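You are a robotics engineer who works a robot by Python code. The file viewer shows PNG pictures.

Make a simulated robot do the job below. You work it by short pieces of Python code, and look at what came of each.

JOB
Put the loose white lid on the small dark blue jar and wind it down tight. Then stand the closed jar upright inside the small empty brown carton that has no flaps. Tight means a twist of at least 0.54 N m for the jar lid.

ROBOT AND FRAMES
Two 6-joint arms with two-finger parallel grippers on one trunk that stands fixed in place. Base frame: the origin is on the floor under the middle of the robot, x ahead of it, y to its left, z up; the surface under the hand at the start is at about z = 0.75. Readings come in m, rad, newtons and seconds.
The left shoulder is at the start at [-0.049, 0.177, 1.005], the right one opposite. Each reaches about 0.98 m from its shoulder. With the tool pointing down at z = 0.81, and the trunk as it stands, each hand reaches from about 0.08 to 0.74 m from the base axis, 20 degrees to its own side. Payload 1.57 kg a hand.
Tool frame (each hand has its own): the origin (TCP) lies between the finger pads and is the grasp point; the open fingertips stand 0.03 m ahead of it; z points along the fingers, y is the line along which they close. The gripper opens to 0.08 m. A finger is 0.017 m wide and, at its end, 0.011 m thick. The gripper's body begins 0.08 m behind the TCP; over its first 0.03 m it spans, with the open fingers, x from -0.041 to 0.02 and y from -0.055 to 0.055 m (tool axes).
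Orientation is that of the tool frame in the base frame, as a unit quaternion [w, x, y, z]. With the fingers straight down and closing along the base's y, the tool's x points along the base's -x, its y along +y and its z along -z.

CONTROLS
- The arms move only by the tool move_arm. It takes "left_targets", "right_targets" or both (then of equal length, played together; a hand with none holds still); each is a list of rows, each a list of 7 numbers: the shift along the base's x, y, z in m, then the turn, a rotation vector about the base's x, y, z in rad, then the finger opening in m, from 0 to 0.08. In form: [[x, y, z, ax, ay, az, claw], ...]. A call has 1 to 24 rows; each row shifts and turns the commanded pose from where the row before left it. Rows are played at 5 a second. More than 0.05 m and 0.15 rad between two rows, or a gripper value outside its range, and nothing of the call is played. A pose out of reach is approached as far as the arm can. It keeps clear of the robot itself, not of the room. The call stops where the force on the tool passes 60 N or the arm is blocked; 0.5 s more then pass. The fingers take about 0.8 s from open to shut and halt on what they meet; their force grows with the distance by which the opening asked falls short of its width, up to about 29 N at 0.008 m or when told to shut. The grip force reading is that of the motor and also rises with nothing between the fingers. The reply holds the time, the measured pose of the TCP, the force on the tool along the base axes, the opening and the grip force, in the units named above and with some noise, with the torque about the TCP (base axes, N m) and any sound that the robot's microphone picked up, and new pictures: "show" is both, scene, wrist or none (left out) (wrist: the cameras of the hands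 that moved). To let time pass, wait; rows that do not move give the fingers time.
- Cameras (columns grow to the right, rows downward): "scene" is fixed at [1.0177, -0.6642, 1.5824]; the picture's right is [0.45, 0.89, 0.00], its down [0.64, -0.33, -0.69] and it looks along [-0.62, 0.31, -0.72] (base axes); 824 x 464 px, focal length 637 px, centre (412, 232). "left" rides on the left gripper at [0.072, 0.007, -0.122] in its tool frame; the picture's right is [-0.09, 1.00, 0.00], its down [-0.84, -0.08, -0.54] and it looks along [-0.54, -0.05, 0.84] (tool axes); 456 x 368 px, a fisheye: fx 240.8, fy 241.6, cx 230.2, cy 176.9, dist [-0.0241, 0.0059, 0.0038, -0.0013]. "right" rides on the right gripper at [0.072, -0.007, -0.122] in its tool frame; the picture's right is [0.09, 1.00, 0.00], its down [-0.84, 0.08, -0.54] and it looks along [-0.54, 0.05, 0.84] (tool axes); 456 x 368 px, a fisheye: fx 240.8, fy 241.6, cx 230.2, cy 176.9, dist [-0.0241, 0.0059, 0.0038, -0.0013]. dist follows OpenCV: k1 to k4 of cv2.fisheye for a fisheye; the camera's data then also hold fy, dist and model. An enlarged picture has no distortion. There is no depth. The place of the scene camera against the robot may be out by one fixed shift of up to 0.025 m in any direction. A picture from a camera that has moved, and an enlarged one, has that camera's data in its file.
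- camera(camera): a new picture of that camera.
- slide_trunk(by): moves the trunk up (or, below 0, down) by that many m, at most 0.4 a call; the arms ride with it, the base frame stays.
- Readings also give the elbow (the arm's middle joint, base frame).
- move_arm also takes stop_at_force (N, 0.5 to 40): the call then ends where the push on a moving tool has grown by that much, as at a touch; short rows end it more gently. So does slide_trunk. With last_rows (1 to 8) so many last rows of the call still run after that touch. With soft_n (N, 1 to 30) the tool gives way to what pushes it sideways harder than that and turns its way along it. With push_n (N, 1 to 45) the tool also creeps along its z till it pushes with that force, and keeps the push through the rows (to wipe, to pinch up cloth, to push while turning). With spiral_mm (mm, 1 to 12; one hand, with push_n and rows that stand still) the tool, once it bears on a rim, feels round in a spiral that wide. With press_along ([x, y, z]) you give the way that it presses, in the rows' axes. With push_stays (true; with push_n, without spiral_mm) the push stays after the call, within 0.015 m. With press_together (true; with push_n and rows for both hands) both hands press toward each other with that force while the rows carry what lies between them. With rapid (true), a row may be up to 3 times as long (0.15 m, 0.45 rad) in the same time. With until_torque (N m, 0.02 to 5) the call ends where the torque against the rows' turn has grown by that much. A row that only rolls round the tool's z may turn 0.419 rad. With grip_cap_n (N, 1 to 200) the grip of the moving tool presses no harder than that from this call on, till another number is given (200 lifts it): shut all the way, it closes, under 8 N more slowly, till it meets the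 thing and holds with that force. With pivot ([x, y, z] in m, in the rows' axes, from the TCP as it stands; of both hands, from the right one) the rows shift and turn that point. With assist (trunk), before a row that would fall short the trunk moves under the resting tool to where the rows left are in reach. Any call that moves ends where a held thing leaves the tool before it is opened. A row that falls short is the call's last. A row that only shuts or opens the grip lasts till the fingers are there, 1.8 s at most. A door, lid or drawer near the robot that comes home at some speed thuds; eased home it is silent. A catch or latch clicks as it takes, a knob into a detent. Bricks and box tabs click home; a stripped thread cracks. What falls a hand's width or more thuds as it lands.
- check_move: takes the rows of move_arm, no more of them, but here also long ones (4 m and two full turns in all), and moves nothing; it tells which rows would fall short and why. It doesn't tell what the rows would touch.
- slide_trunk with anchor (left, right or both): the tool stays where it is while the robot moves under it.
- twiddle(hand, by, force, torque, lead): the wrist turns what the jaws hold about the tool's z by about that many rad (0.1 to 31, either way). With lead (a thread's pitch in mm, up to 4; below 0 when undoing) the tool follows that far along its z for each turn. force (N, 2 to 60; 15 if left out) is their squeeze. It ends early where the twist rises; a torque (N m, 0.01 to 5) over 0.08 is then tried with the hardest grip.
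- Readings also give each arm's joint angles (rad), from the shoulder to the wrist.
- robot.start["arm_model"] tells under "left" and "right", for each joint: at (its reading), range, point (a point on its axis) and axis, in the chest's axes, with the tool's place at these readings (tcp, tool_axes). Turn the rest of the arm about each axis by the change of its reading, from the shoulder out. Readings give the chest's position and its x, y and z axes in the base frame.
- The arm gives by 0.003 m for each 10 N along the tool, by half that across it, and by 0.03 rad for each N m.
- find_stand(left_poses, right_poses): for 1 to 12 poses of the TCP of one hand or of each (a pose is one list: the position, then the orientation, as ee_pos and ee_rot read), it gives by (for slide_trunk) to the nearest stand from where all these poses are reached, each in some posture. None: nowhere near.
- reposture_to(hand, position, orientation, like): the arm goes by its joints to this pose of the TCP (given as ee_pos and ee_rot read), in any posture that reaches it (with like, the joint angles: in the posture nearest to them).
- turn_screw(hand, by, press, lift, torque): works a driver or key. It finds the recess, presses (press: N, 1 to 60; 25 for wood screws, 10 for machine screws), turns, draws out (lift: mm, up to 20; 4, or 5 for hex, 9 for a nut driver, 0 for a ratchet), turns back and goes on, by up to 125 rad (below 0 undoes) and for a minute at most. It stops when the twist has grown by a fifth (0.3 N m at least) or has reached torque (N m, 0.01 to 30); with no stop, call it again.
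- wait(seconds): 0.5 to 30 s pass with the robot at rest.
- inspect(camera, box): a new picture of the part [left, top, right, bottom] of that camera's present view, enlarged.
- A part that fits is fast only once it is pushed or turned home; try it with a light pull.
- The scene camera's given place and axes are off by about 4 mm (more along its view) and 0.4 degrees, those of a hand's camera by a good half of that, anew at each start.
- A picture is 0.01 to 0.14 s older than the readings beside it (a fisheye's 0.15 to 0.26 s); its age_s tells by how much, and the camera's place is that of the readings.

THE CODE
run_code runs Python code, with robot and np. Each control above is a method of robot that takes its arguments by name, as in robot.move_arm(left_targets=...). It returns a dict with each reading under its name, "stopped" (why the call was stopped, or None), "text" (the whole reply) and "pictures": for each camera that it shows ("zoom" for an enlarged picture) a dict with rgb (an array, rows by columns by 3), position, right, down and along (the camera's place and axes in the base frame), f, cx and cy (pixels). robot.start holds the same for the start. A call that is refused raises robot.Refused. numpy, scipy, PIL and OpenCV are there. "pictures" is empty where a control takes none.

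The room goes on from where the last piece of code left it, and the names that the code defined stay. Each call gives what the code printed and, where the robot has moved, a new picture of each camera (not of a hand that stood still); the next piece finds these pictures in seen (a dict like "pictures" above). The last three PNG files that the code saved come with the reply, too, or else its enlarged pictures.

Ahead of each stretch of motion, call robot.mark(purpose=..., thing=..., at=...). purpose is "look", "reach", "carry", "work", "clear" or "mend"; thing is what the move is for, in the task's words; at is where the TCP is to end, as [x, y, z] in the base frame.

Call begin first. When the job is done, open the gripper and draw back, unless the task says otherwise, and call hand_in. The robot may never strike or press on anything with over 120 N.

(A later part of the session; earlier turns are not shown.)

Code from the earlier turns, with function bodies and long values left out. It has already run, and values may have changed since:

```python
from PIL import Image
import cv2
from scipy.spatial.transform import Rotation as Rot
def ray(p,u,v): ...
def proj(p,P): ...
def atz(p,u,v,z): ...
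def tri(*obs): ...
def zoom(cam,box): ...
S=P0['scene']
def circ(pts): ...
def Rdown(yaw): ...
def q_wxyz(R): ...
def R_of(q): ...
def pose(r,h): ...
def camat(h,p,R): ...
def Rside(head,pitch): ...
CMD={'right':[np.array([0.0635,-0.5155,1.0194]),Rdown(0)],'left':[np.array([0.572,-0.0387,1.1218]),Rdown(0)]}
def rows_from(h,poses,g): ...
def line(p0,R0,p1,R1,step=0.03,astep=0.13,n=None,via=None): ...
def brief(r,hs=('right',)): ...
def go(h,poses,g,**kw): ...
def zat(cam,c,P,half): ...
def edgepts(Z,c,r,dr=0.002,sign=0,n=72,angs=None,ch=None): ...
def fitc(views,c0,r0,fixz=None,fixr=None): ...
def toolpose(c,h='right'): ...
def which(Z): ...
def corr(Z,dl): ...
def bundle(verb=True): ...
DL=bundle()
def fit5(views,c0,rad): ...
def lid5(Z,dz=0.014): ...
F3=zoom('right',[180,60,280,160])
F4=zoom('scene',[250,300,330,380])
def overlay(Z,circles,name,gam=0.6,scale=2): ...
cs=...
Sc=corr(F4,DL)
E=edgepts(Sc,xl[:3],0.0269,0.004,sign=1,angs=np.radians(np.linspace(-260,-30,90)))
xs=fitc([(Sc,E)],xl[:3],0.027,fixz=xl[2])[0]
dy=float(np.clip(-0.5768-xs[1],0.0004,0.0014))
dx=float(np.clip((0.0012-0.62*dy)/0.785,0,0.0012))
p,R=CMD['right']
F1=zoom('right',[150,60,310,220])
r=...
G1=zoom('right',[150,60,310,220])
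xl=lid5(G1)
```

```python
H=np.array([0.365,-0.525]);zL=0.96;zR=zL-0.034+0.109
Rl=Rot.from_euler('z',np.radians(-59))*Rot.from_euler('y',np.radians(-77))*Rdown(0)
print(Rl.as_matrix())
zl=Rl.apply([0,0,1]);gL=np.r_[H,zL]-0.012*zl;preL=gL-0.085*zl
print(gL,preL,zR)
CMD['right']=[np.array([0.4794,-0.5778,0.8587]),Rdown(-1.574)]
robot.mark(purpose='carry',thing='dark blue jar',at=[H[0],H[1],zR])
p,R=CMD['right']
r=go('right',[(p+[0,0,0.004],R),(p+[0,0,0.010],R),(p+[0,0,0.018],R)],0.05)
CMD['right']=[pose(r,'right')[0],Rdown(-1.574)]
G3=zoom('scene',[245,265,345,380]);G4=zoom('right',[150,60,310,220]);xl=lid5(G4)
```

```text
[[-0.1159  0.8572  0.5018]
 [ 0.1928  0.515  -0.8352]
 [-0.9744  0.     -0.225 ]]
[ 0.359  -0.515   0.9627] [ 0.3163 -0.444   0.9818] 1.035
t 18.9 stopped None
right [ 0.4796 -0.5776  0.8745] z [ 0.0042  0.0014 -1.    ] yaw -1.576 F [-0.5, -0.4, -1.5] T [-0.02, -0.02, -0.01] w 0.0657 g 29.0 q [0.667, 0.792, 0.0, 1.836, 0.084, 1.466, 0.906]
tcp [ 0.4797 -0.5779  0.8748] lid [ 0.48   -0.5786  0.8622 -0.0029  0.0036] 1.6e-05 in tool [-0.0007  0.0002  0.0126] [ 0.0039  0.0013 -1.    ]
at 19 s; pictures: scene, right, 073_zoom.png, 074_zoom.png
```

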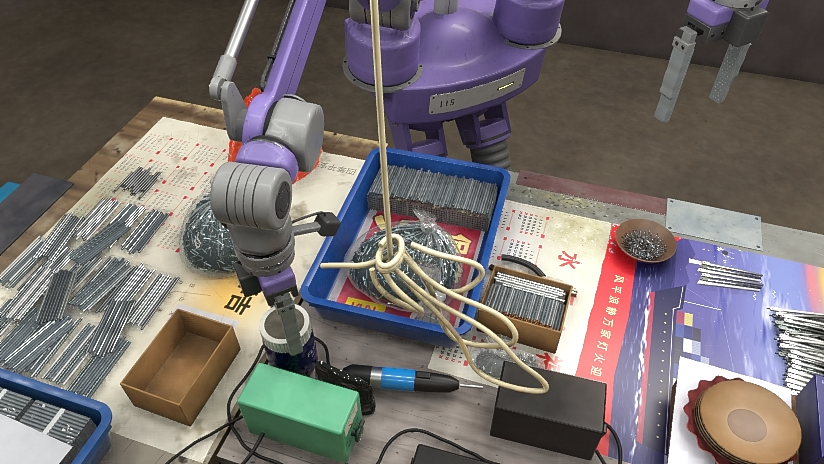

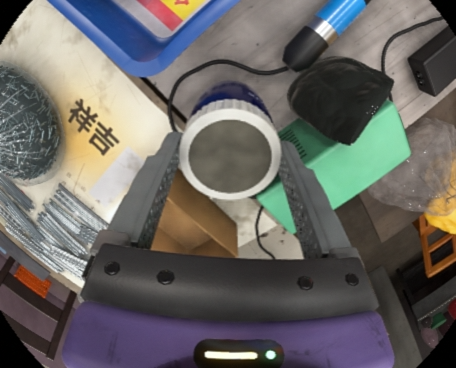

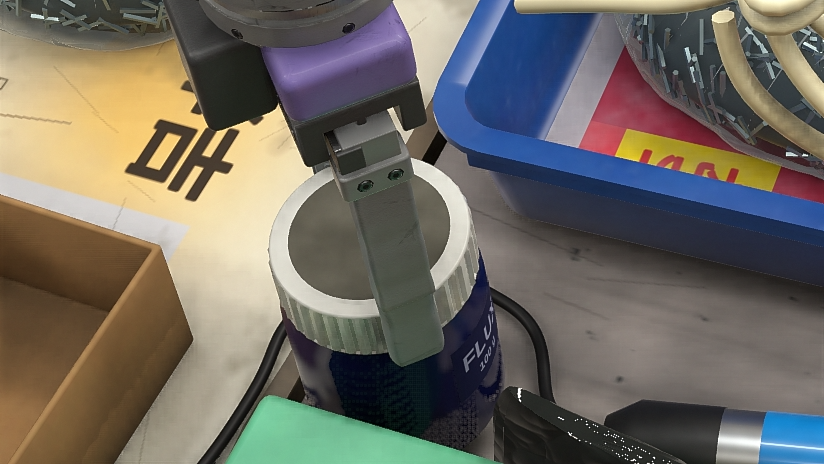

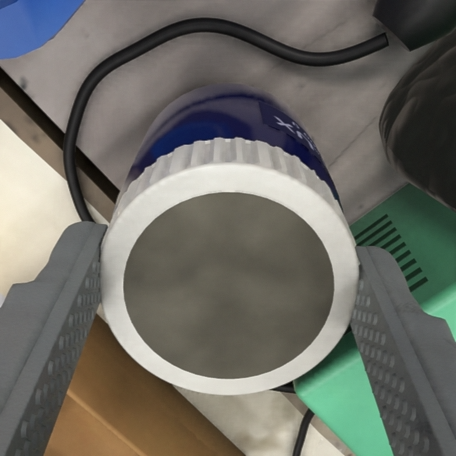

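```python
def bez(P,s):
    P=[np.array(x,float) for x in P]
    while len(P)>1: P=[(1-s)*a+s*b for a,b in zip(P[:-1],P[1:])]
    return P[0]
def ease(n):
    w=np.ones(n);w[0]=w[-1]=0.4;w[1]=w[-2]=0.75;return np.cumsum(w)/w.sum()
ss=ease(22)
p0=CMD['right'][0]
pathR=[(bez([p0,[0.45,-0.598,0.94],[0.42,-0.58,zR],[H[0],H[1],zR]],s),Rdown(-1.574+2.85*s)) for s in ss]
l0=CMD['left'][0]
pathL=[(bez([l0,[0.45,-0.10,1.10],[0.27,-0.33,1.02],preL],s),Rot.from_euler('z',np.radians(-59*s))*Rot.from_euler('y',np.radians(-77*s))*Rdown(0)) for s in ss]
Sc=corr(S,DL)
tray=[atz(Sc,*uv,0.818) for uv in [(380,147),(301,291),(310,303),(470,332)]];print(np.array(tray))
def poly(P): return np.concatenate([np.linspace(a,b,40) for a,b in zip(P[:-1],P[1:])])
cord=np.concatenate([poly([[0.541,-0.529,1.0144],[0.597,-0.473,1.06],[0.597,-0.473,1.8]]),poly([[0.59,-0.44,1.07],[0.64,-0.38,1.035],[0.686,-0.36,0.954],[0.737,-0.34,0.896]])])
hand=np.array([[x,y,z] for x in(-0.02,0,0.02) for y in(-0.055,0.055) for z in np.linspace(-0.12,0.03,8)]+[[-0.045,y,z] for y in(-.02,.02) for z in(-.08,-.1,-.13)]+[[0.1,y,z] for y in(-.025,.025) for z in(-.11,-.135,-.16)]+[[0.045*np.cos(a),0.045*np.sin(a),z] for a in np.linspace(0,6.28,12) for z in(-.14,-.18,-.22)])
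from scipy.spatial.distance import cdist
T=poly(tray)
for (p,R),(pl,RL) in zip(pathR,pathL):
    hr=p+R.apply(hand);hl=pl+RL.apply(hand)
    print(p,'cord %.3f'%cdist(hr,cord).min(),'tray %.3f'%(cdist([p[:2]],T[:,:2]).min()-0.035),'bottom %.3f'%(p[2]-0.109),'| L',pl,'cord %.3f'%cdist(hl,cord).min(),'low %.3f'%hl[:,2].min(),'LR %.3f'%cdist(hl,hr).min(),'wrist',pl-0.22*RL.apply([0,0,1]))
print(robot.check_move(right_targets=rows_from('right',pathR+[pathR[-1]],0.05),left_targets=rows_from('left',pathL+[(gL,Rl)],0.08))['text'])
```

```text
[[ 0.1471 -0.2859  0.818 ]
 [ 0.4044 -0.533   0.818 ]
 [ 0.4317 -0.5287  0.818 ]
 [ 0.5822 -0.3448  0.818 ]]
[ 0.4778 -0.5788  0.8784] cord 0.033 tray 0.033 bottom 0.769 | L [ 0.5647 -0.0425  1.1204] cord 0.293 low 1.090 LR 0.387 wrist [ 0.5589 -0.0424  1.3404]
[ 0.4746 -0.5807  0.8859] cord 0.029 tray 0.032 bottom 0.777 | L [ 0.5508 -0.0507  1.1176] cord 0.287 low 1.086 LR 0.378 wrist [ 0.5341 -0.0497  1.3369]
[ 0.4702 -0.5828  0.8962] cord 0.030 tray 0.031 bottom 0.787 | L [ 0.5316 -0.0635  1.113 ] cord 0.279 low 1.080 LR 0.367 wrist [ 0.5006 -0.0601  1.3308]
[ 0.4657 -0.5843  0.9067] cord 0.038 tray 0.030 bottom 0.798 | L [ 0.5121 -0.0784  1.1078] cord 0.272 low 1.074 LR 0.355 wrist [ 0.4671 -0.0711  1.3231]
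[ 0.4612 -0.5853  0.9173] cord 0.043 tray 0.029 bottom 0.808 | L [ 0.4923 -0.095   1.102 ] cord 0.265 low 1.068 LR 0.343 wrist [ 0.434  -0.0825  1.3137]
[ 0.4566 -0.5857  0.928 ] cord 0.047 tray 0.027 bottom 0.819 | L [ 0.4726 -0.1133  1.0956] cord 0.260 low 1.061 LR 0.329 wrist [ 0.4015 -0.0943  1.3029]
[ 0.4519 -0.5856  0.9387] cord 0.047 tray 0.025 bottom 0.830 | L [ 0.4531 -0.1329  1.0887] cord 0.257 low 1.053 LR 0.315 wrist [ 0.3701 -0.1062  1.2908]
[ 0.4471 -0.5849  0.9492] cord 0.052 tray 0.023 bottom 0.840 | L [ 0.4339 -0.1538  1.0815] cord 0.257 low 1.046 LR 0.301 wrist [ 0.3402 -0.1182  1.2773]
[ 0.4422 -0.5837  0.9596] cord 0.059 tray 0.021 bottom 0.851 | L [ 0.4154 -0.1757  1.0739] cord 0.257 low 1.038 LR 0.287 wrist [ 0.3119 -0.1303  1.2626]
[ 0.4371 -0.5819  0.9696] cord 0.070 tray 0.018 bottom 0.861 | L [ 0.3977 -0.1983  1.066 ] cord 0.257 low 1.030 LR 0.263 wrist [ 0.2857 -0.1423  1.2469]
[ 0.4318 -0.5796  0.9793] cord 0.081 tray 0.015 bottom 0.870 | L [ 0.381  -0.2216  1.058 ] cord 0.258 low 1.022 LR 0.239 wrist [ 0.2618 -0.1541  1.2301]
[ 0.4264 -0.5767  0.9885] cord 0.092 tray 0.012 bottom 0.879 | L [ 0.3656 -0.2452  1.0498] cord 0.261 low 1.014 LR 0.215 wrist [ 0.2406 -0.1659  1.2125]
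[ 0.4207 -0.5733  0.9971] cord 0.102 tray 0.007 bottom 0.888 | L [ 0.3516 -0.269   1.0416] cord 0.262 low 1.006 LR 0.192 wrist [ 0.2222 -0.1774  1.1941]
[ 0.4149 -0.5693  1.0051] cord 0.113 tray 0.002 bottom 0.896 | L [ 0.3392 -0.2928  1.0334] cord 0.255 low 0.999 LR 0.171 wrist [ 0.207  -0.1887  1.1751]
[ 0.4088 -0.5648  1.0123] cord 0.119 tray -0.003 bottom 0.903 | L [ 0.3286 -0.3164  1.0253] cord 0.248 low 0.991 LR 0.149 wrist [ 0.1951 -0.1998  1.1556]
[ 0.4024 -0.5597  1.0187] cord 0.114 tray -0.008 bottom 0.910 | L [ 0.3201 -0.3395  1.0173] cord 0.241 low 0.984 LR 0.127 wrist [ 0.1868 -0.2106  1.1356]
[ 0.3958 -0.5541  1.0242] cord 0.109 tray -0.012 bottom 0.915 | L [ 0.3139 -0.362   1.0096] cord 0.237 low 0.975 LR 0.106 wrist [ 0.1822 -0.221   1.1154]
[ 0.3889 -0.5479  1.0286] cord 0.106 tray -0.013 bottom 0.920 | L [ 0.31   -0.3836  1.0022] cord 0.226 low 0.958 LR 0.087 wrist [ 0.1814 -0.2312  1.095 ]
[ 0.3817 -0.5412  1.032 ] cord 0.106 tray -0.013 bottom 0.923 | L [ 0.3089 -0.4042  0.9952] cord 0.212 low 0.942 LR 0.067 wrist [ 0.1847 -0.2409  1.0746]
[ 0.3741 -0.534   1.0341] cord 0.110 tray -0.013 bottom 0.925 | L [ 0.3106 -0.4235  0.9887] cord 0.198 low 0.926 LR 0.048 wrist [ 0.1921 -0.2502  1.0543]
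[ 0.3682 -0.5282  1.0349] cord 0.115 tray -0.013 bottom 0.926 | L [ 0.3138 -0.4371  0.9841] cord 0.188 low 0.915 LR 0.035 wrist [ 0.2005 -0.2568  1.0393]
[ 0.365 -0.525  1.035] cord 0.118 tray -0.013 bottom 0.926 | L [ 0.3163 -0.444   0.9818] cord 0.182 low 0.909 LR 0.029 wrist [ 0.2059 -0.2602  1.0313]
every row is in reach
at 19 s; pictures: scene
```

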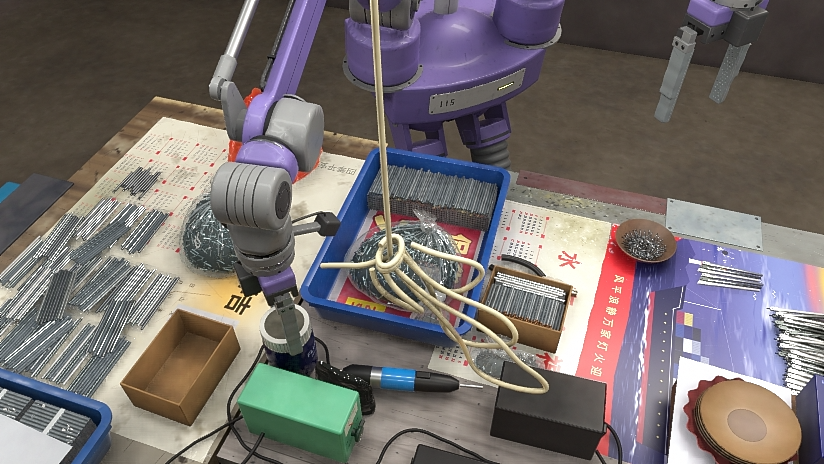

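```python
def go2(pR,gR,pL,gL_,**kw):
    r=robot.move_arm(right_targets=rows_from('right',pR,gR),left_targets=rows_from('left',pL,gL_),**kw)
    for h,P in(('right',pR),('left',pL)): CMD[h]=list(pose(r,h)) if r['stopped'] else [np.array(P[-1][0]),P[-1][1]]
    brief(r,('right','left'));print(r['text'].split('chest axes')[1].split('\n',1)[1:]);return r
r=go2(pathR,0.05,pathL,0.08)
H1=zoom('right',[150,60,310,220]);xl=lid5(H1)
H2=zoom('left',[130,20,330,220]);H2['hand']='left'
H3=zoom('scene',[190,70,420,270])
```

```text
t 24.0 stopped None
right [ 0.3663 -0.5242  1.0355] z [ 0.0044  0.0008 -1.    ] yaw 1.267 F [0.3, 0.4, -2.0] T [-0.04, 0.01, -0.01] w 0.0657 g 29.4 q [0.747, 0.29, 0.0, 1.656, 0.093, 1.473, -2.018]
left [ 0.3177 -0.4458  0.9816] z [ 0.5014 -0.836  -0.2229] yaw -1.03 F [-0.4, -0.5, -0.4] T [0.0, 0.0, 0.01] w 0.0797 g 0.0 q [-1.054, 0.574, 0.0, 2.381, -0.278, 0.162, 0.168]
[]
tcp [ 0.3649 -0.5255  1.0352] lid [ 0.365  -0.5247  1.0225 -0.0067 -0.006 ] 1.8e-05 in tool [-0.0007  0.0002  0.0126] [ 0.0036  0.001  -1.    ]
at 24 s; pictures: scene, right, left, 079_zoom.png, 080_zoom.png, 081_zoom.png
```

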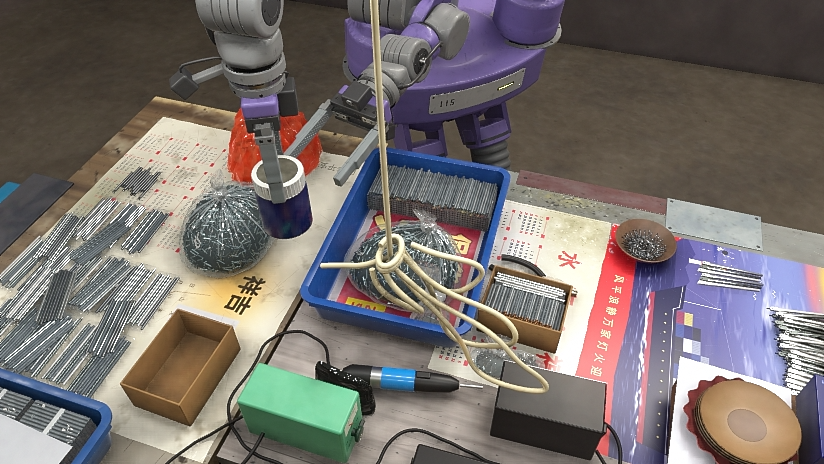

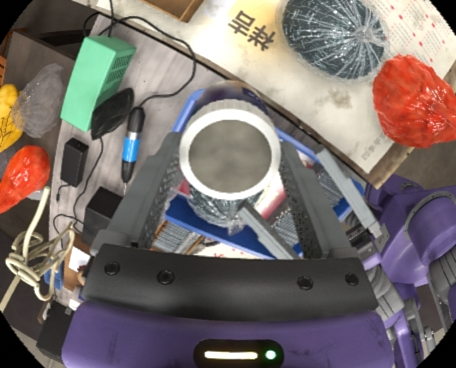

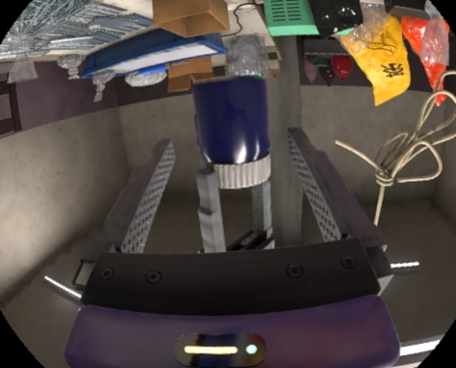

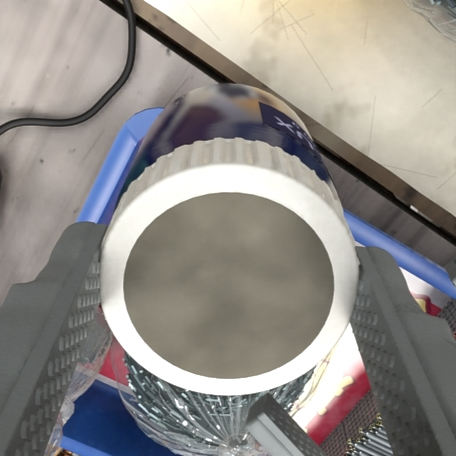

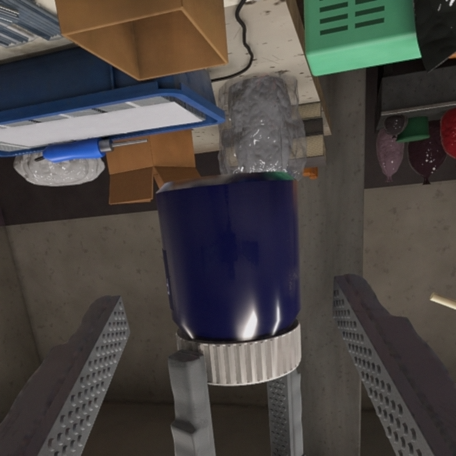

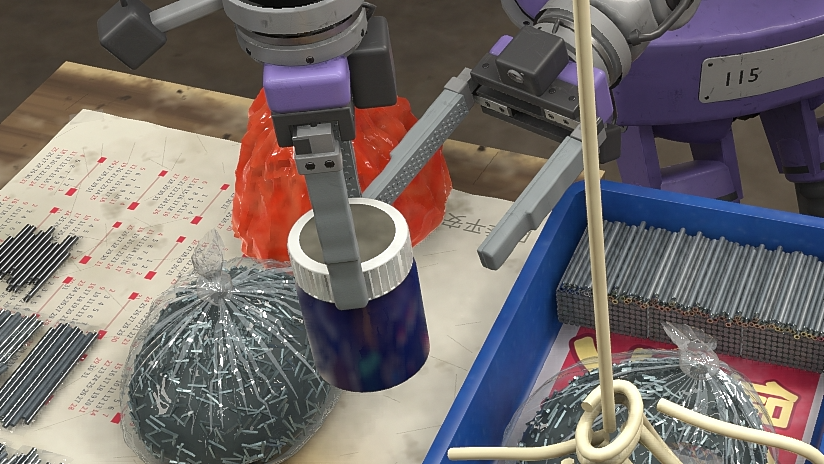

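```python
pl,RL=toolpose(H2,'left');print(pl,preL)
for nm,Hc in(('raw',H2),('corr',corr(H2,DL))):
    print(nm,proj(Hc,pl+RL.apply([[sx*0.0085,sy*0.04,0.03] for sy in(-1,1) for sx in(1,-1)])).round(1).tolist())
    def az(u,v): o,d=ray(Hc,u,v);return np.arctan2(d[1],d[0])
    a1=np.array([az(*uv) for uv in[(158,195),(165,260),(172,315)]]);a2=np.array([az(*uv) for uv in[(297,185),(299,250),(301,310)]])
    o=Hc['position'];dist=np.linalg.norm(xl[:2]-o[:2]);am=(a1.mean()+a2.mean())/2
    c=np.r_[o[:2]+dist*np.array([np.cos(am),np.sin(am)]),zL]
    print(a1,a2,'r',dist*np.sin(abs(a1.mean()-a2.mean())/2),c,RL.inv().apply(c-pl))
```

```text
[ 0.3166 -0.4464  0.9808] [ 0.3163 -0.444   0.9818]
raw [[122.3, 298.3], [131.7, 336.9], [332.1, 280.2], [330.4, 320.7]]
[-1.2001 -1.2042 -1.2055] [-0.9006 -0.901  -0.901 ] r 0.03421142234769963 [ 0.3657 -0.5243  0.96  ] [-0.0001  0.002   0.0945]
corr [[115.8, 300.8], [125.5, 339.3], [325.8, 283.8], [324.3, 324.1]]
[-1.2015 -1.2051 -1.2059] [-0.9021 -0.9018 -0.9012] r 0.03413533793113048 [ 0.3678 -0.5232  0.96  ] [-0.0002  0.0044  0.0945]
at 24 s; pictures: none, as the robot has not moved
```

```python
yl=Rl.apply([0,1,0]);gL=preL+0.0825*zl+0.0016*yl
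robot.mark(purpose='reach',thing='dark blue jar',at=[float(x) for x in gL])
r=go('left',[(preL+d*zl+0.0016*yl*min(1,d/0.03),Rl) for d in(0.012,0.03,0.05,0.067,0.078,0.0825)],0.08)
I1=zoom('left',[130,30,330,230]);I1['hand']='left'
if not r['stopped'] and np.linalg.norm(r['left_ft_force'])<3.5:
    r=go('left',[(gL,Rl)],0.05);brief(r)
I2=zoom('left',[130,30,330,230]);I2['hand']='left'
I3=zoom('scene',[215,100,375,260])
```

```text
t 25.4 stopped None
left [ 0.3606 -0.5135  0.9634] z [ 0.5008 -0.8359 -0.2246] yaw -1.032 F [-0.1, -0.1, 0.0] T [-0.01, 0.01, 0.04] w 0.0797 g 0.1 q [-1.044, 0.771, 0.0, 2.25, -0.216, 0.161, 0.105]
t 26.2 stopped None
left [ 0.3593 -0.515   0.9643] z [ 0.5029 -0.8346 -0.2247] yaw -1.031 F [-1.0, 0.0, -0.1] T [0.03, -0.04, 0.01] w 0.0697 g 29.1 q [-1.044, 0.773, 0.0, 2.248, -0.223, 0.161, 0.113]
t 26.2 stopped None
right [ 0.3664 -0.5242  1.0355] z [ 0.0044  0.0008 -1.    ] yaw 1.267 F [-0.3, 0.0, -1.9] T [-0.02, 0.03, 0.01] w 0.0657 g 28.9 q [0.747, 0.29, 0.0, 1.656, 0.093, 1.473, -2.018]
at 26 s; pictures: scene, left, 084_zoom.png, 086_zoom.png, 087_zoom.png
```

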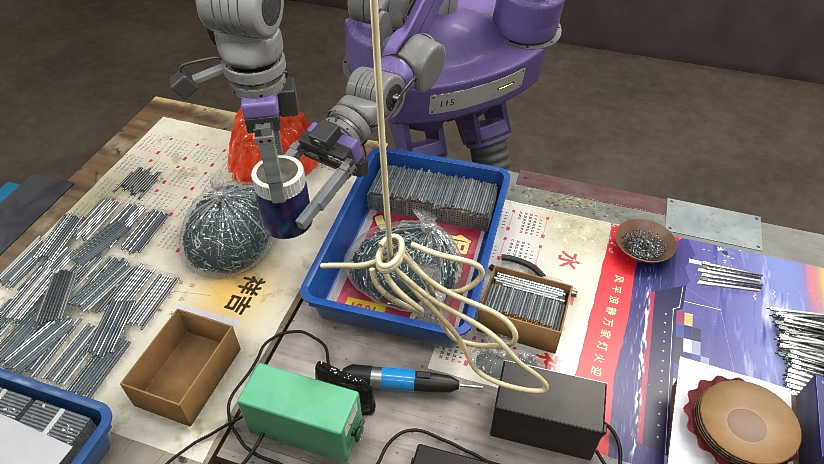

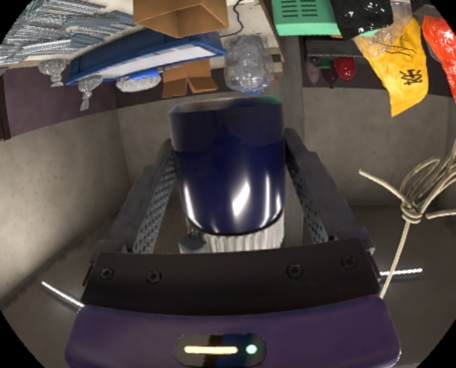

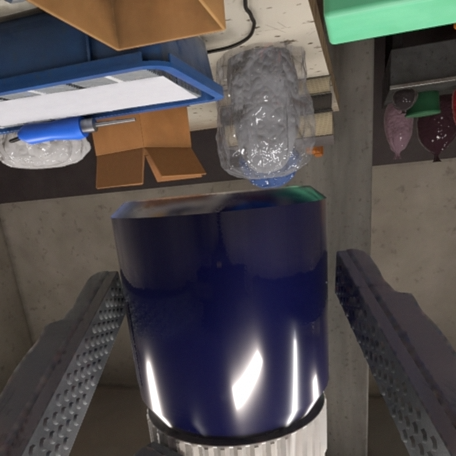

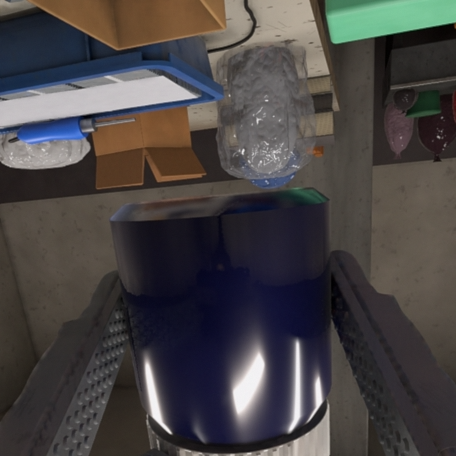

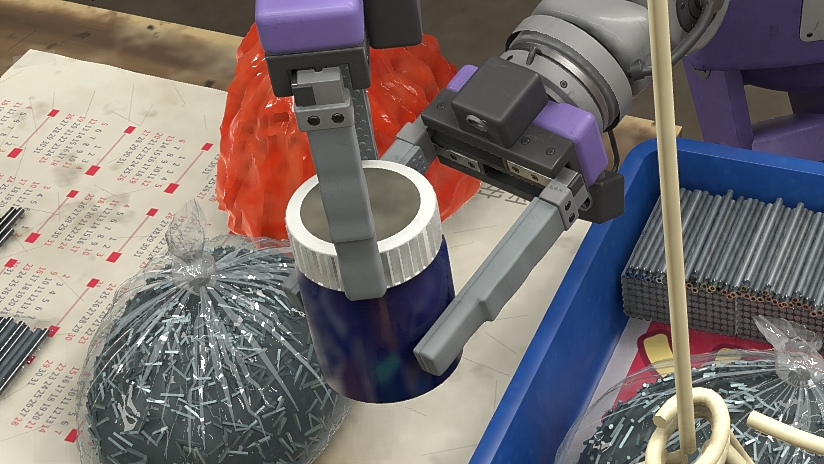

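```python
robot.mark(purpose='work',thing='white lid',at=[0.3655,-0.5245,1.034])
def wind(angs,tq):
    r=robot.move_arm(right_targets=[[0,0,-0.003*a/6.283,0,0,-a,0.05] for a in angs],until_torque=tq)
    brief(r,('right','left'));print(r['text'].split('chest axes')[1].split('\n',1)[1:],[k for k in r if 'sound' in k]);CMD['right']=list(pose(r,'right'));return r
r=wind([0.07]+[0.14]*23,0.3)
J1=zoom('right',[150,60,310,220]);xl=lid5(J1)
J2=zoom('left',[150,110,310,270]);J3=zoom('scene',[215,100,375,260])
```

```text
t 28.4 stopped stopped in row 9 (right hand): the torque grew by the amount asked; the commanded pose is now the measured one
right [ 0.365  -0.525   1.0344] z [ 0.0033  0.0046 -1.    ] yaw 0.325 F [3.5, 2.3, -3.9] T [0.08, -0.1, -0.45] w 0.0657 g 29.8 q [0.749, 0.291, 0.0, 1.658, 0.096, 1.475, -1.079]
left [ 0.3597 -0.5153  0.9644] z [ 0.5043 -0.8337 -0.2252] yaw -1.022 F [-2.3, -3.0, 1.7] T [0.04, -0.12, 0.42] w 0.0697 g 29.4 q [-1.045, 0.773, 0.0, 2.246, -0.236, 0.162, 0.126]
['stopped in row 9 (right hand): the torque grew by the amount asked; the commanded pose is now the measured one'] []
tcp [ 0.366  -0.5254  1.033 ] lid [ 0.3667 -0.5249  1.0204 -0.0103 -0.0038] 1.6e-05 in tool [-0.0007  0.0002  0.0126] [ 0.004   0.0013 -1.0001]
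at 28 s; pictures: scene, right, 090_zoom.png, 091_zoom.png, 092_zoom.png
```

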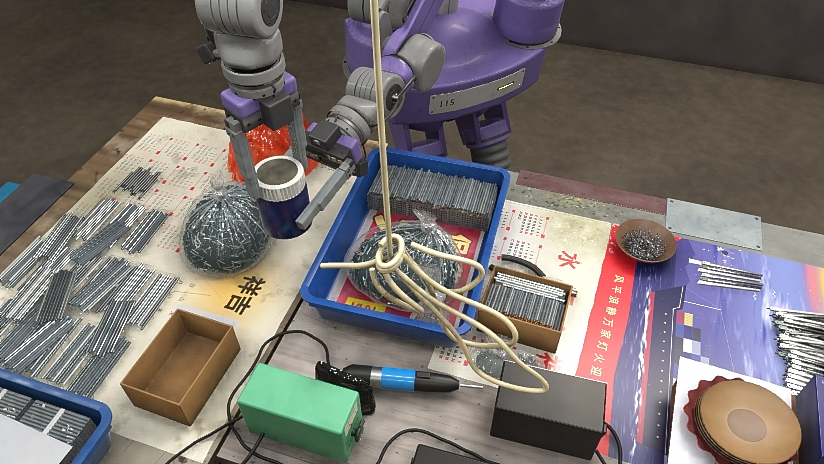

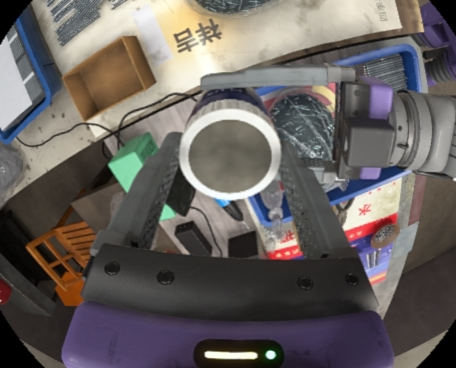

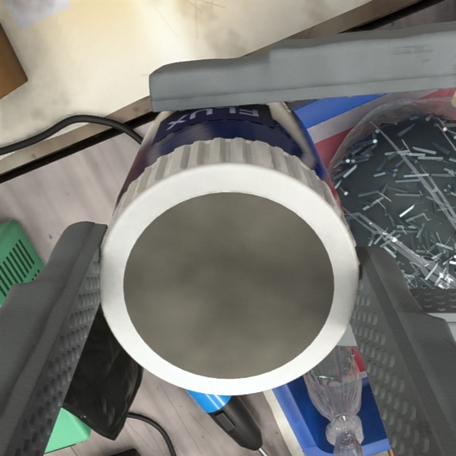

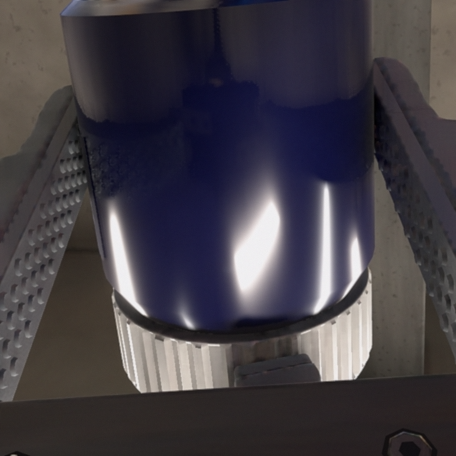

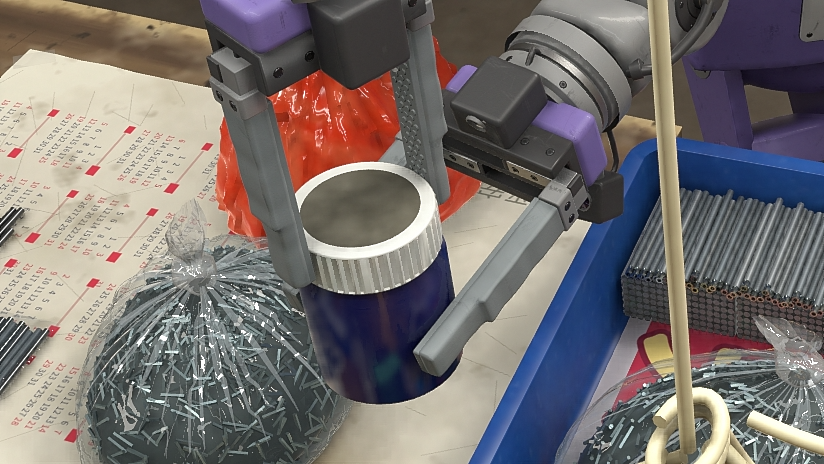

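```python
def snug(angs):
    r=robot.move_arm(right_targets=[[0,0,-0.003*a/6.283,0,0,-a,0.05] for a in angs])
    brief(r,('right','left'));print(r['text'].split('chest axes')[1].split('\n',1)[1:],[(k,r[k]) for k in r if 'sound' in k or 'heard' in k]);CMD['right']=list(pose(r,'right'));return r
r=snug([0.05,0.05,0.04])
```

```text
t 29.2 stopped None
right [ 0.3632 -0.5266  1.0344] z [-0.006  -0.0007 -1.    ] yaw 0.229 F [-5.0, -2.4, -0.9] T [-0.11, 0.14, 0.68] w 0.0657 g 28.4 q [0.749, 0.291, 0.0, 1.658, 0.086, 1.478, -0.981]
left [ 0.357  -0.5168  0.9641] z [ 0.4831 -0.8464 -0.224 ] yaw -1.0 F [5.4, 3.3, -0.6] T [-0.07, 0.18, -0.61] w 0.0697 g 29.3 q [-1.04, 0.773, 0.0, 2.246, -0.058, 0.161, -0.045]
[] []
at 29 s; pictures: scene, right
```

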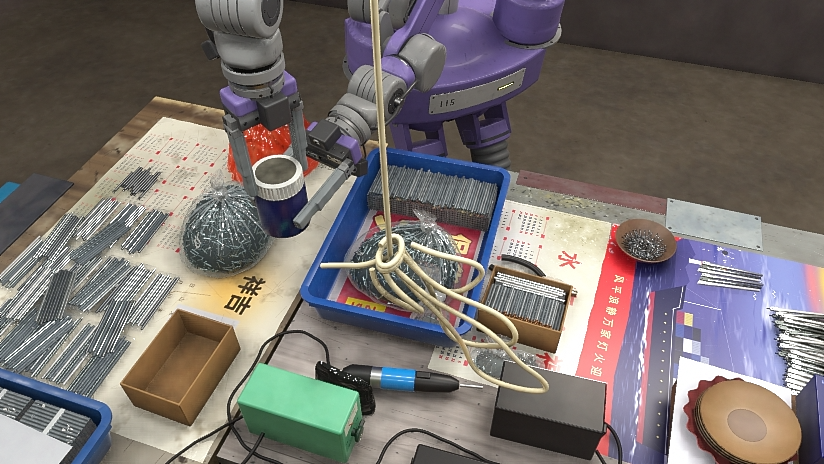

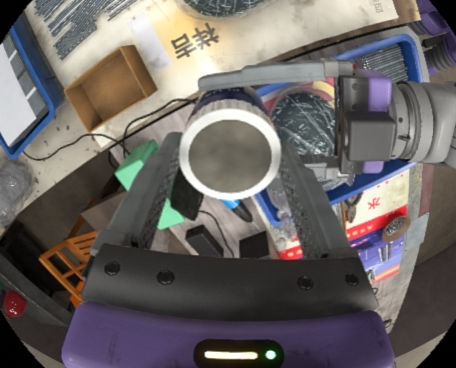

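```python
K0=zoom('right',[180,70,280,170])
r=snug([0.03,0.03,0,0])
K1=zoom('right',[180,70,280,170]);K2=zoom('left',[150,110,310,270])
```

```text
t 30.2 stopped None
right [ 0.3628 -0.5265  1.0349] z [-0.008  -0.0007 -1.    ] yaw 0.168 F [-5.5, -3.1, -2.3] T [-0.05, 0.23, 0.76] w 0.0657 g 29.4 q [0.747, 0.29, 0.0, 1.656, 0.084, 1.478, -0.918]
left [ 0.3566 -0.5172  0.9645] z [ 0.4817 -0.8473 -0.2236] yaw -1.01 F [5.8, 2.7, 0.1] T [-0.14, 0.17, -0.68] w 0.0698 g 28.9 q [-1.04, 0.773, 0.0, 2.244, -0.042, 0.161, -0.063]
[] []
at 30 s; pictures: scene, right, 096_zoom.png, 098_zoom.png, 099_zoom.png
```

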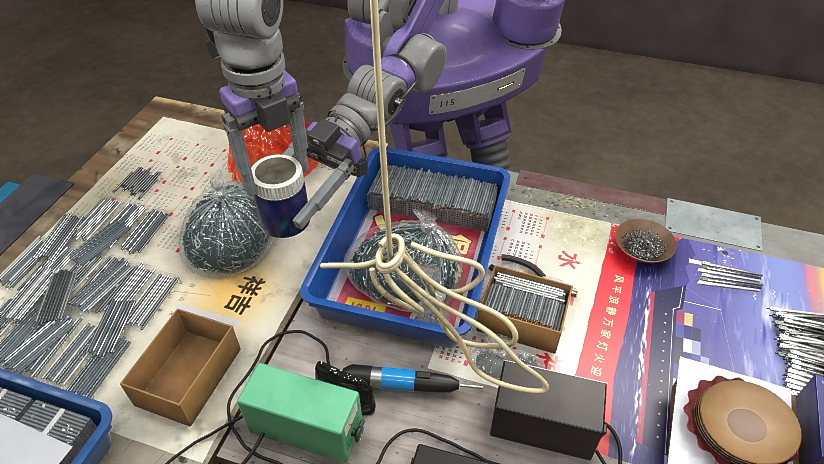

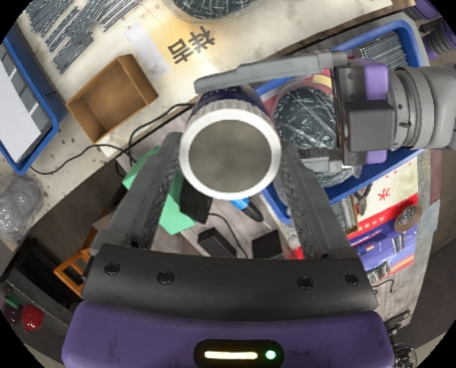

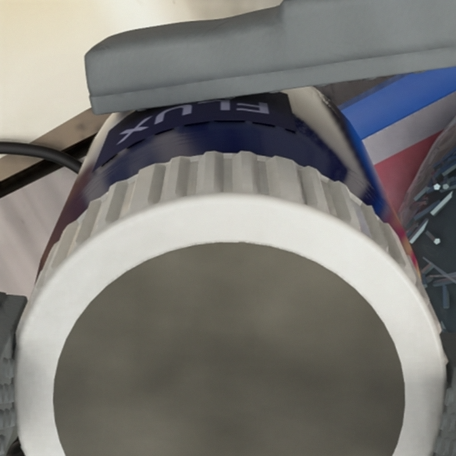

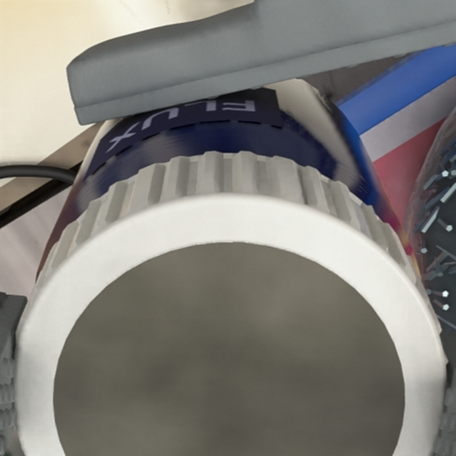

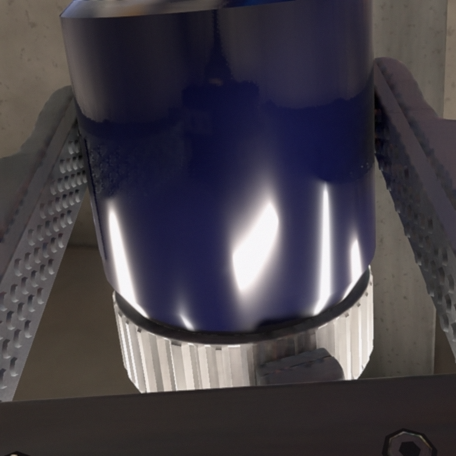

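```python
cc=np.mean([[0.414,-0.642],[0.3455,-0.706],[0.505,-0.7374],[0.438,-0.802]],0)
ax=np.array([0.0917,-0.0957]);ax/=np.linalg.norm(ax)
tgt=cc-0.008*ax;print(cc,tgt)
CMD['right']=[np.array([0.365,-0.525,1.0345]),Rdown(0.14)];R=CMD['right'][1];p0=CMD['right'][0]
ss=ease(12)
pathR=[(bez([p0,p0+[0.035,-0.058,0],[tgt[0],tgt[1],0.99],[tgt[0],tgt[1],0.935]],s),R) for s in ss]
endL=gL-0.13*zl
pathL=[(gL+(endL-gL)*s,Rl) for s in ss]
ck=robot.check_move(right_targets=rows_from('right',pathR+[([tgt[0],tgt[1],0.855],R)],0.05),left_targets=rows_from('left',pathL+[pathL[-1]],0.08))['text'];print(ck)
if 'every row is in reach' in ck:
    robot.mark(purpose='clear',thing='dark blue jar',at=[float(x) for x in gL])
    r=go('left',[(gL,Rl)],0.08);brief(r)
    if r['left_gripper_width']>0.077:
        robot.mark(purpose='carry',thing='closed jar',at=[float(tgt[0]),float(tgt[1]),0.861])
        r=go2(pathR,0.05,pathL,0.08)
        L1=zoom('right',[110,40,350,250]);xl=lid5(L1);L2=zoom('scene',[100,255,270,435])
```

```text
[ 0.4256 -0.7218] [ 0.4201 -0.7161]
every row is in reach
t 31.2 stopped None
left [ 0.3568 -0.5167  0.965 ] z [ 0.4807 -0.8478 -0.2242] yaw -1.016 F [0.1, 0.3, -0.2] T [0.0, 0.0, -0.04] w 0.0799 g 0.0 q [-1.042, 0.773, 0.0, 2.244, -0.052, 0.161, -0.054]
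t 31.2 stopped None
right [ 0.3634 -0.5252  1.034 ] z [ 0.0038  0.0023 -1.    ] yaw 0.142 F [0.2, 0.9, -1.1] T [-0.01, -0.03, -0.01] w 0.0657 g 28.8 q [0.749, 0.29, 0.0, 1.658, 0.093, 1.475, -0.897]
t 33.9 stopped None
right [ 0.4188 -0.7155  0.9343] z [ 0.0038  0.0023 -1.    ] yaw 0.144 F [-0.5, -0.4, -1.8] T [0.02, 0.01, 0.0] w 0.0657 g 29.0 q [0.881, 0.965, 0.0, 1.527, 0.105, 1.487, -1.031]
left [ 0.2933 -0.4058  0.9935] z [ 0.4957 -0.8384 -0.2266] yaw -1.038 F [0.1, 0.1, -0.1] T [-0.02, 0.0, -0.02] w 0.0799 g 0.3 q [-1.056, 0.457, 0.0, 2.428, -0.25, 0.168, 0.14]
[]
tcp [ 0.419  -0.7151  0.9334] lid [ 0.4198 -0.7147  0.9207  0.003  -0.0018] 1.9e-05 in tool [-0.0008  0.0002  0.0127] [-0.0051  0.0003 -1.    ]
at 34 s; pictures: scene, right, left, 104_zoom.png, 105_zoom.png
```

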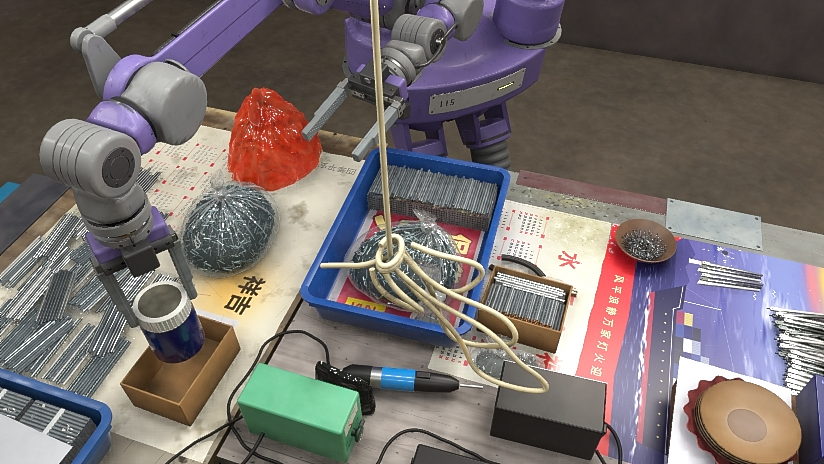

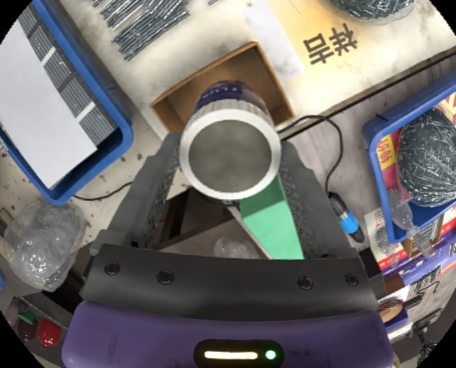

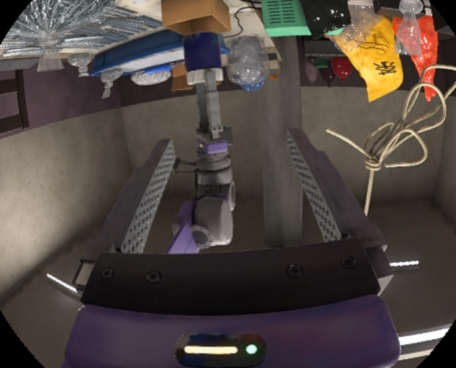

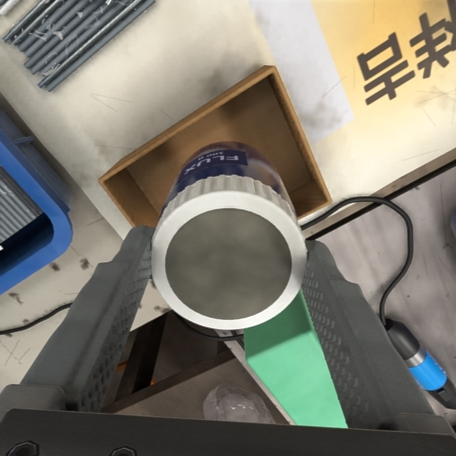

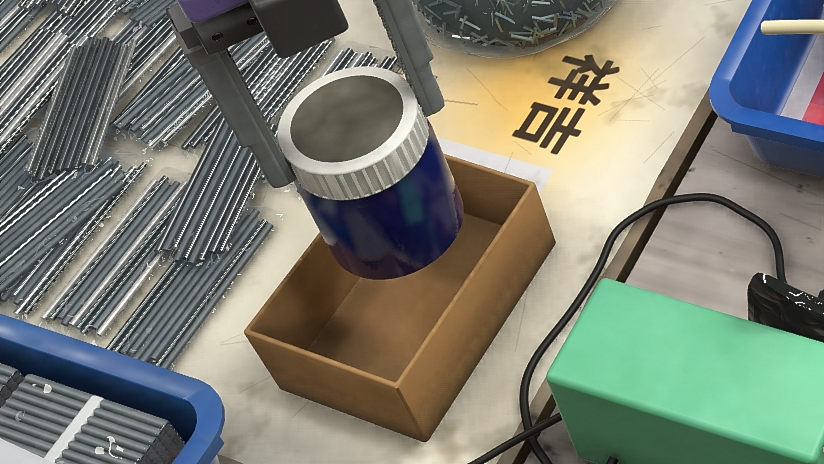

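```python
Lc=corr(L1,DL);a,b,d=[atz(Lc,*uv,0.809) for uv in[(274,65),(333,202),(98,179)]]
cen=(b+d)/2;sh=(b-a)/np.linalg.norm(b-a);off=float((cen-xl[:3])@sh);print(a,b,d,cen,off)
if abs(off)<0.008:
    p,R=CMD['right'];q=p+off*sh
    r=go('right',[([q[0],q[1],z],R) for z in(0.926,0.91,0.893,0.879,0.871)],0.05)
    if not r['stopped'] and r['right_ft_force'][2]<2:
        r=go('right',[([q[0],q[1],0.871-0.002*i],R) for i in range(1,11)],0.05,stop_at_force=4)
M1=zoom('right',[110,40,350,250]);xl=lid5(M1);M2=zoom('scene',[100,255,270,435])
```

```text
[ 0.3428 -0.7049  0.809 ] [ 0.411  -0.6412  0.809 ] [ 0.4314 -0.8017  0.809 ] [ 0.4212 -0.7214  0.809 ] -0.0035462395981117143
t 35.4 stopped None
right [ 0.4167 -0.7173  0.8697] z [ 0.0038  0.0023 -1.    ] yaw 0.144 F [0.3, 0.2, -1.5] T [0.0, 0.01, 0.0] w 0.0657 g 28.7 q [0.88, 1.005, 0.0, 1.693, 0.105, 1.487, -1.028]
t 37.2 stopped stopped in row 7 (right hand): the force on the tool changed by as much as was asked; the commanded pose now lies on the row's line, as far along as the tool got
right [ 0.4166 -0.7185  0.8628] z [ 0.0038  0.0023 -1.    ] yaw 0.144 F [-0.5, -0.4, -0.2] T [0.0, -0.01, 0.03] w 0.0657 g 29.2 q [0.878, 1.016, 0.0, 1.709, 0.106, 1.487, -1.028]
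tcp [ 0.4172 -0.7182  0.8622] lid [ 0.418  -0.7179  0.8495  0.0017 -0.0024] 1.4e-05 in tool [-0.0008  0.0002  0.0127] [-0.0048  0.0002 -1.    ]
at 37 s; pictures: scene, right, 109_zoom.png, 110_zoom.png
```

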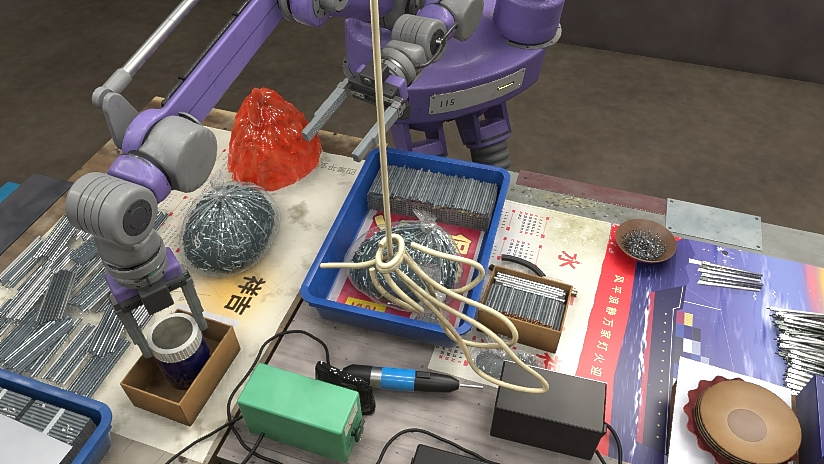

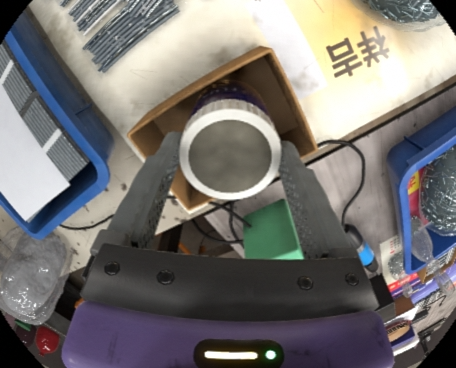

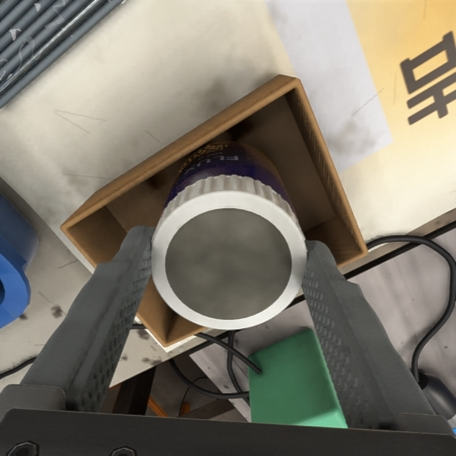

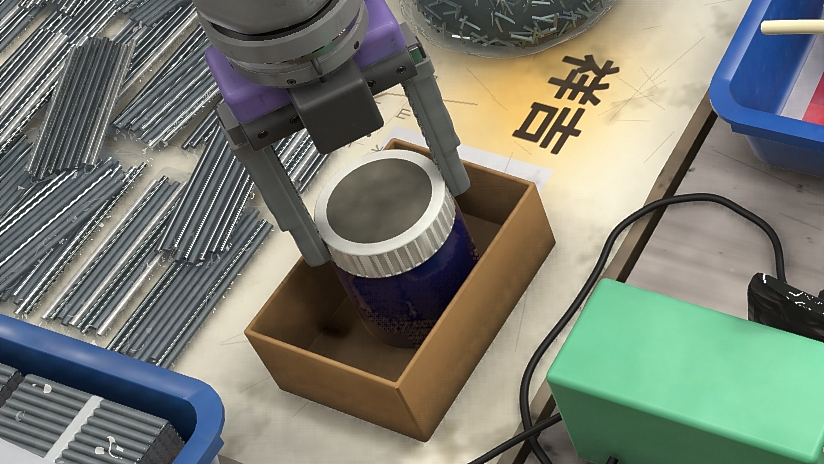

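```python
p,R=CMD['right'];end=[0.345,-0.665,1.0]
robot.mark(purpose='clear',thing='closed jar',at=end)
r=go('right',[(p,R)],0.08)
if r['right_gripper_width']>0.077:
    path=[(p+[0,0,0.012],R),(p+[0,0,0.035],R)]+line(p+[0,0,0.035],R,end,R,n=6,via=p+[0,0,0.11])
    r=go('right',path,0.08)
N1=zoom('scene',[100,275,270,435]);N2=zoom('left',[150,0,250,80])
now=robot.camera(camera='scene')['pictures']['scene']['rgb']
Image.fromarray(np.vstack([S['rgb'],now])).save('cmp.png');Image.fromarray(N1['rgb']).save('n1.png');Image.fromarray(N2['rgb'][::-1,::-1]).save('n2.png')
```

```text
t 37.9 stopped None
right [ 0.4172 -0.7199  0.8623] z [ 0.0038  0.0023 -1.    ] yaw 0.144 F [-0.6, -0.5, 0.3] T [0.03, 0.04, 0.0] w 0.0795 g 0.0 q [0.878, 1.019, 0.0, 1.705, 0.106, 1.487, -1.028]
t 39.9 stopped None
right [ 0.3442 -0.6647  0.9986] z [ 0.006   0.0004 -1.    ] yaw 0.144 F [0.0, 0.6, 0.2] T [-0.01, -0.02, -0.02] w 0.0795 g 0.1 q [0.935, 0.592, 0.0, 1.639, 0.112, 1.491, -1.084]
at 40 s; pictures: scene, right, cmp.png, n1.png, n2.png
```

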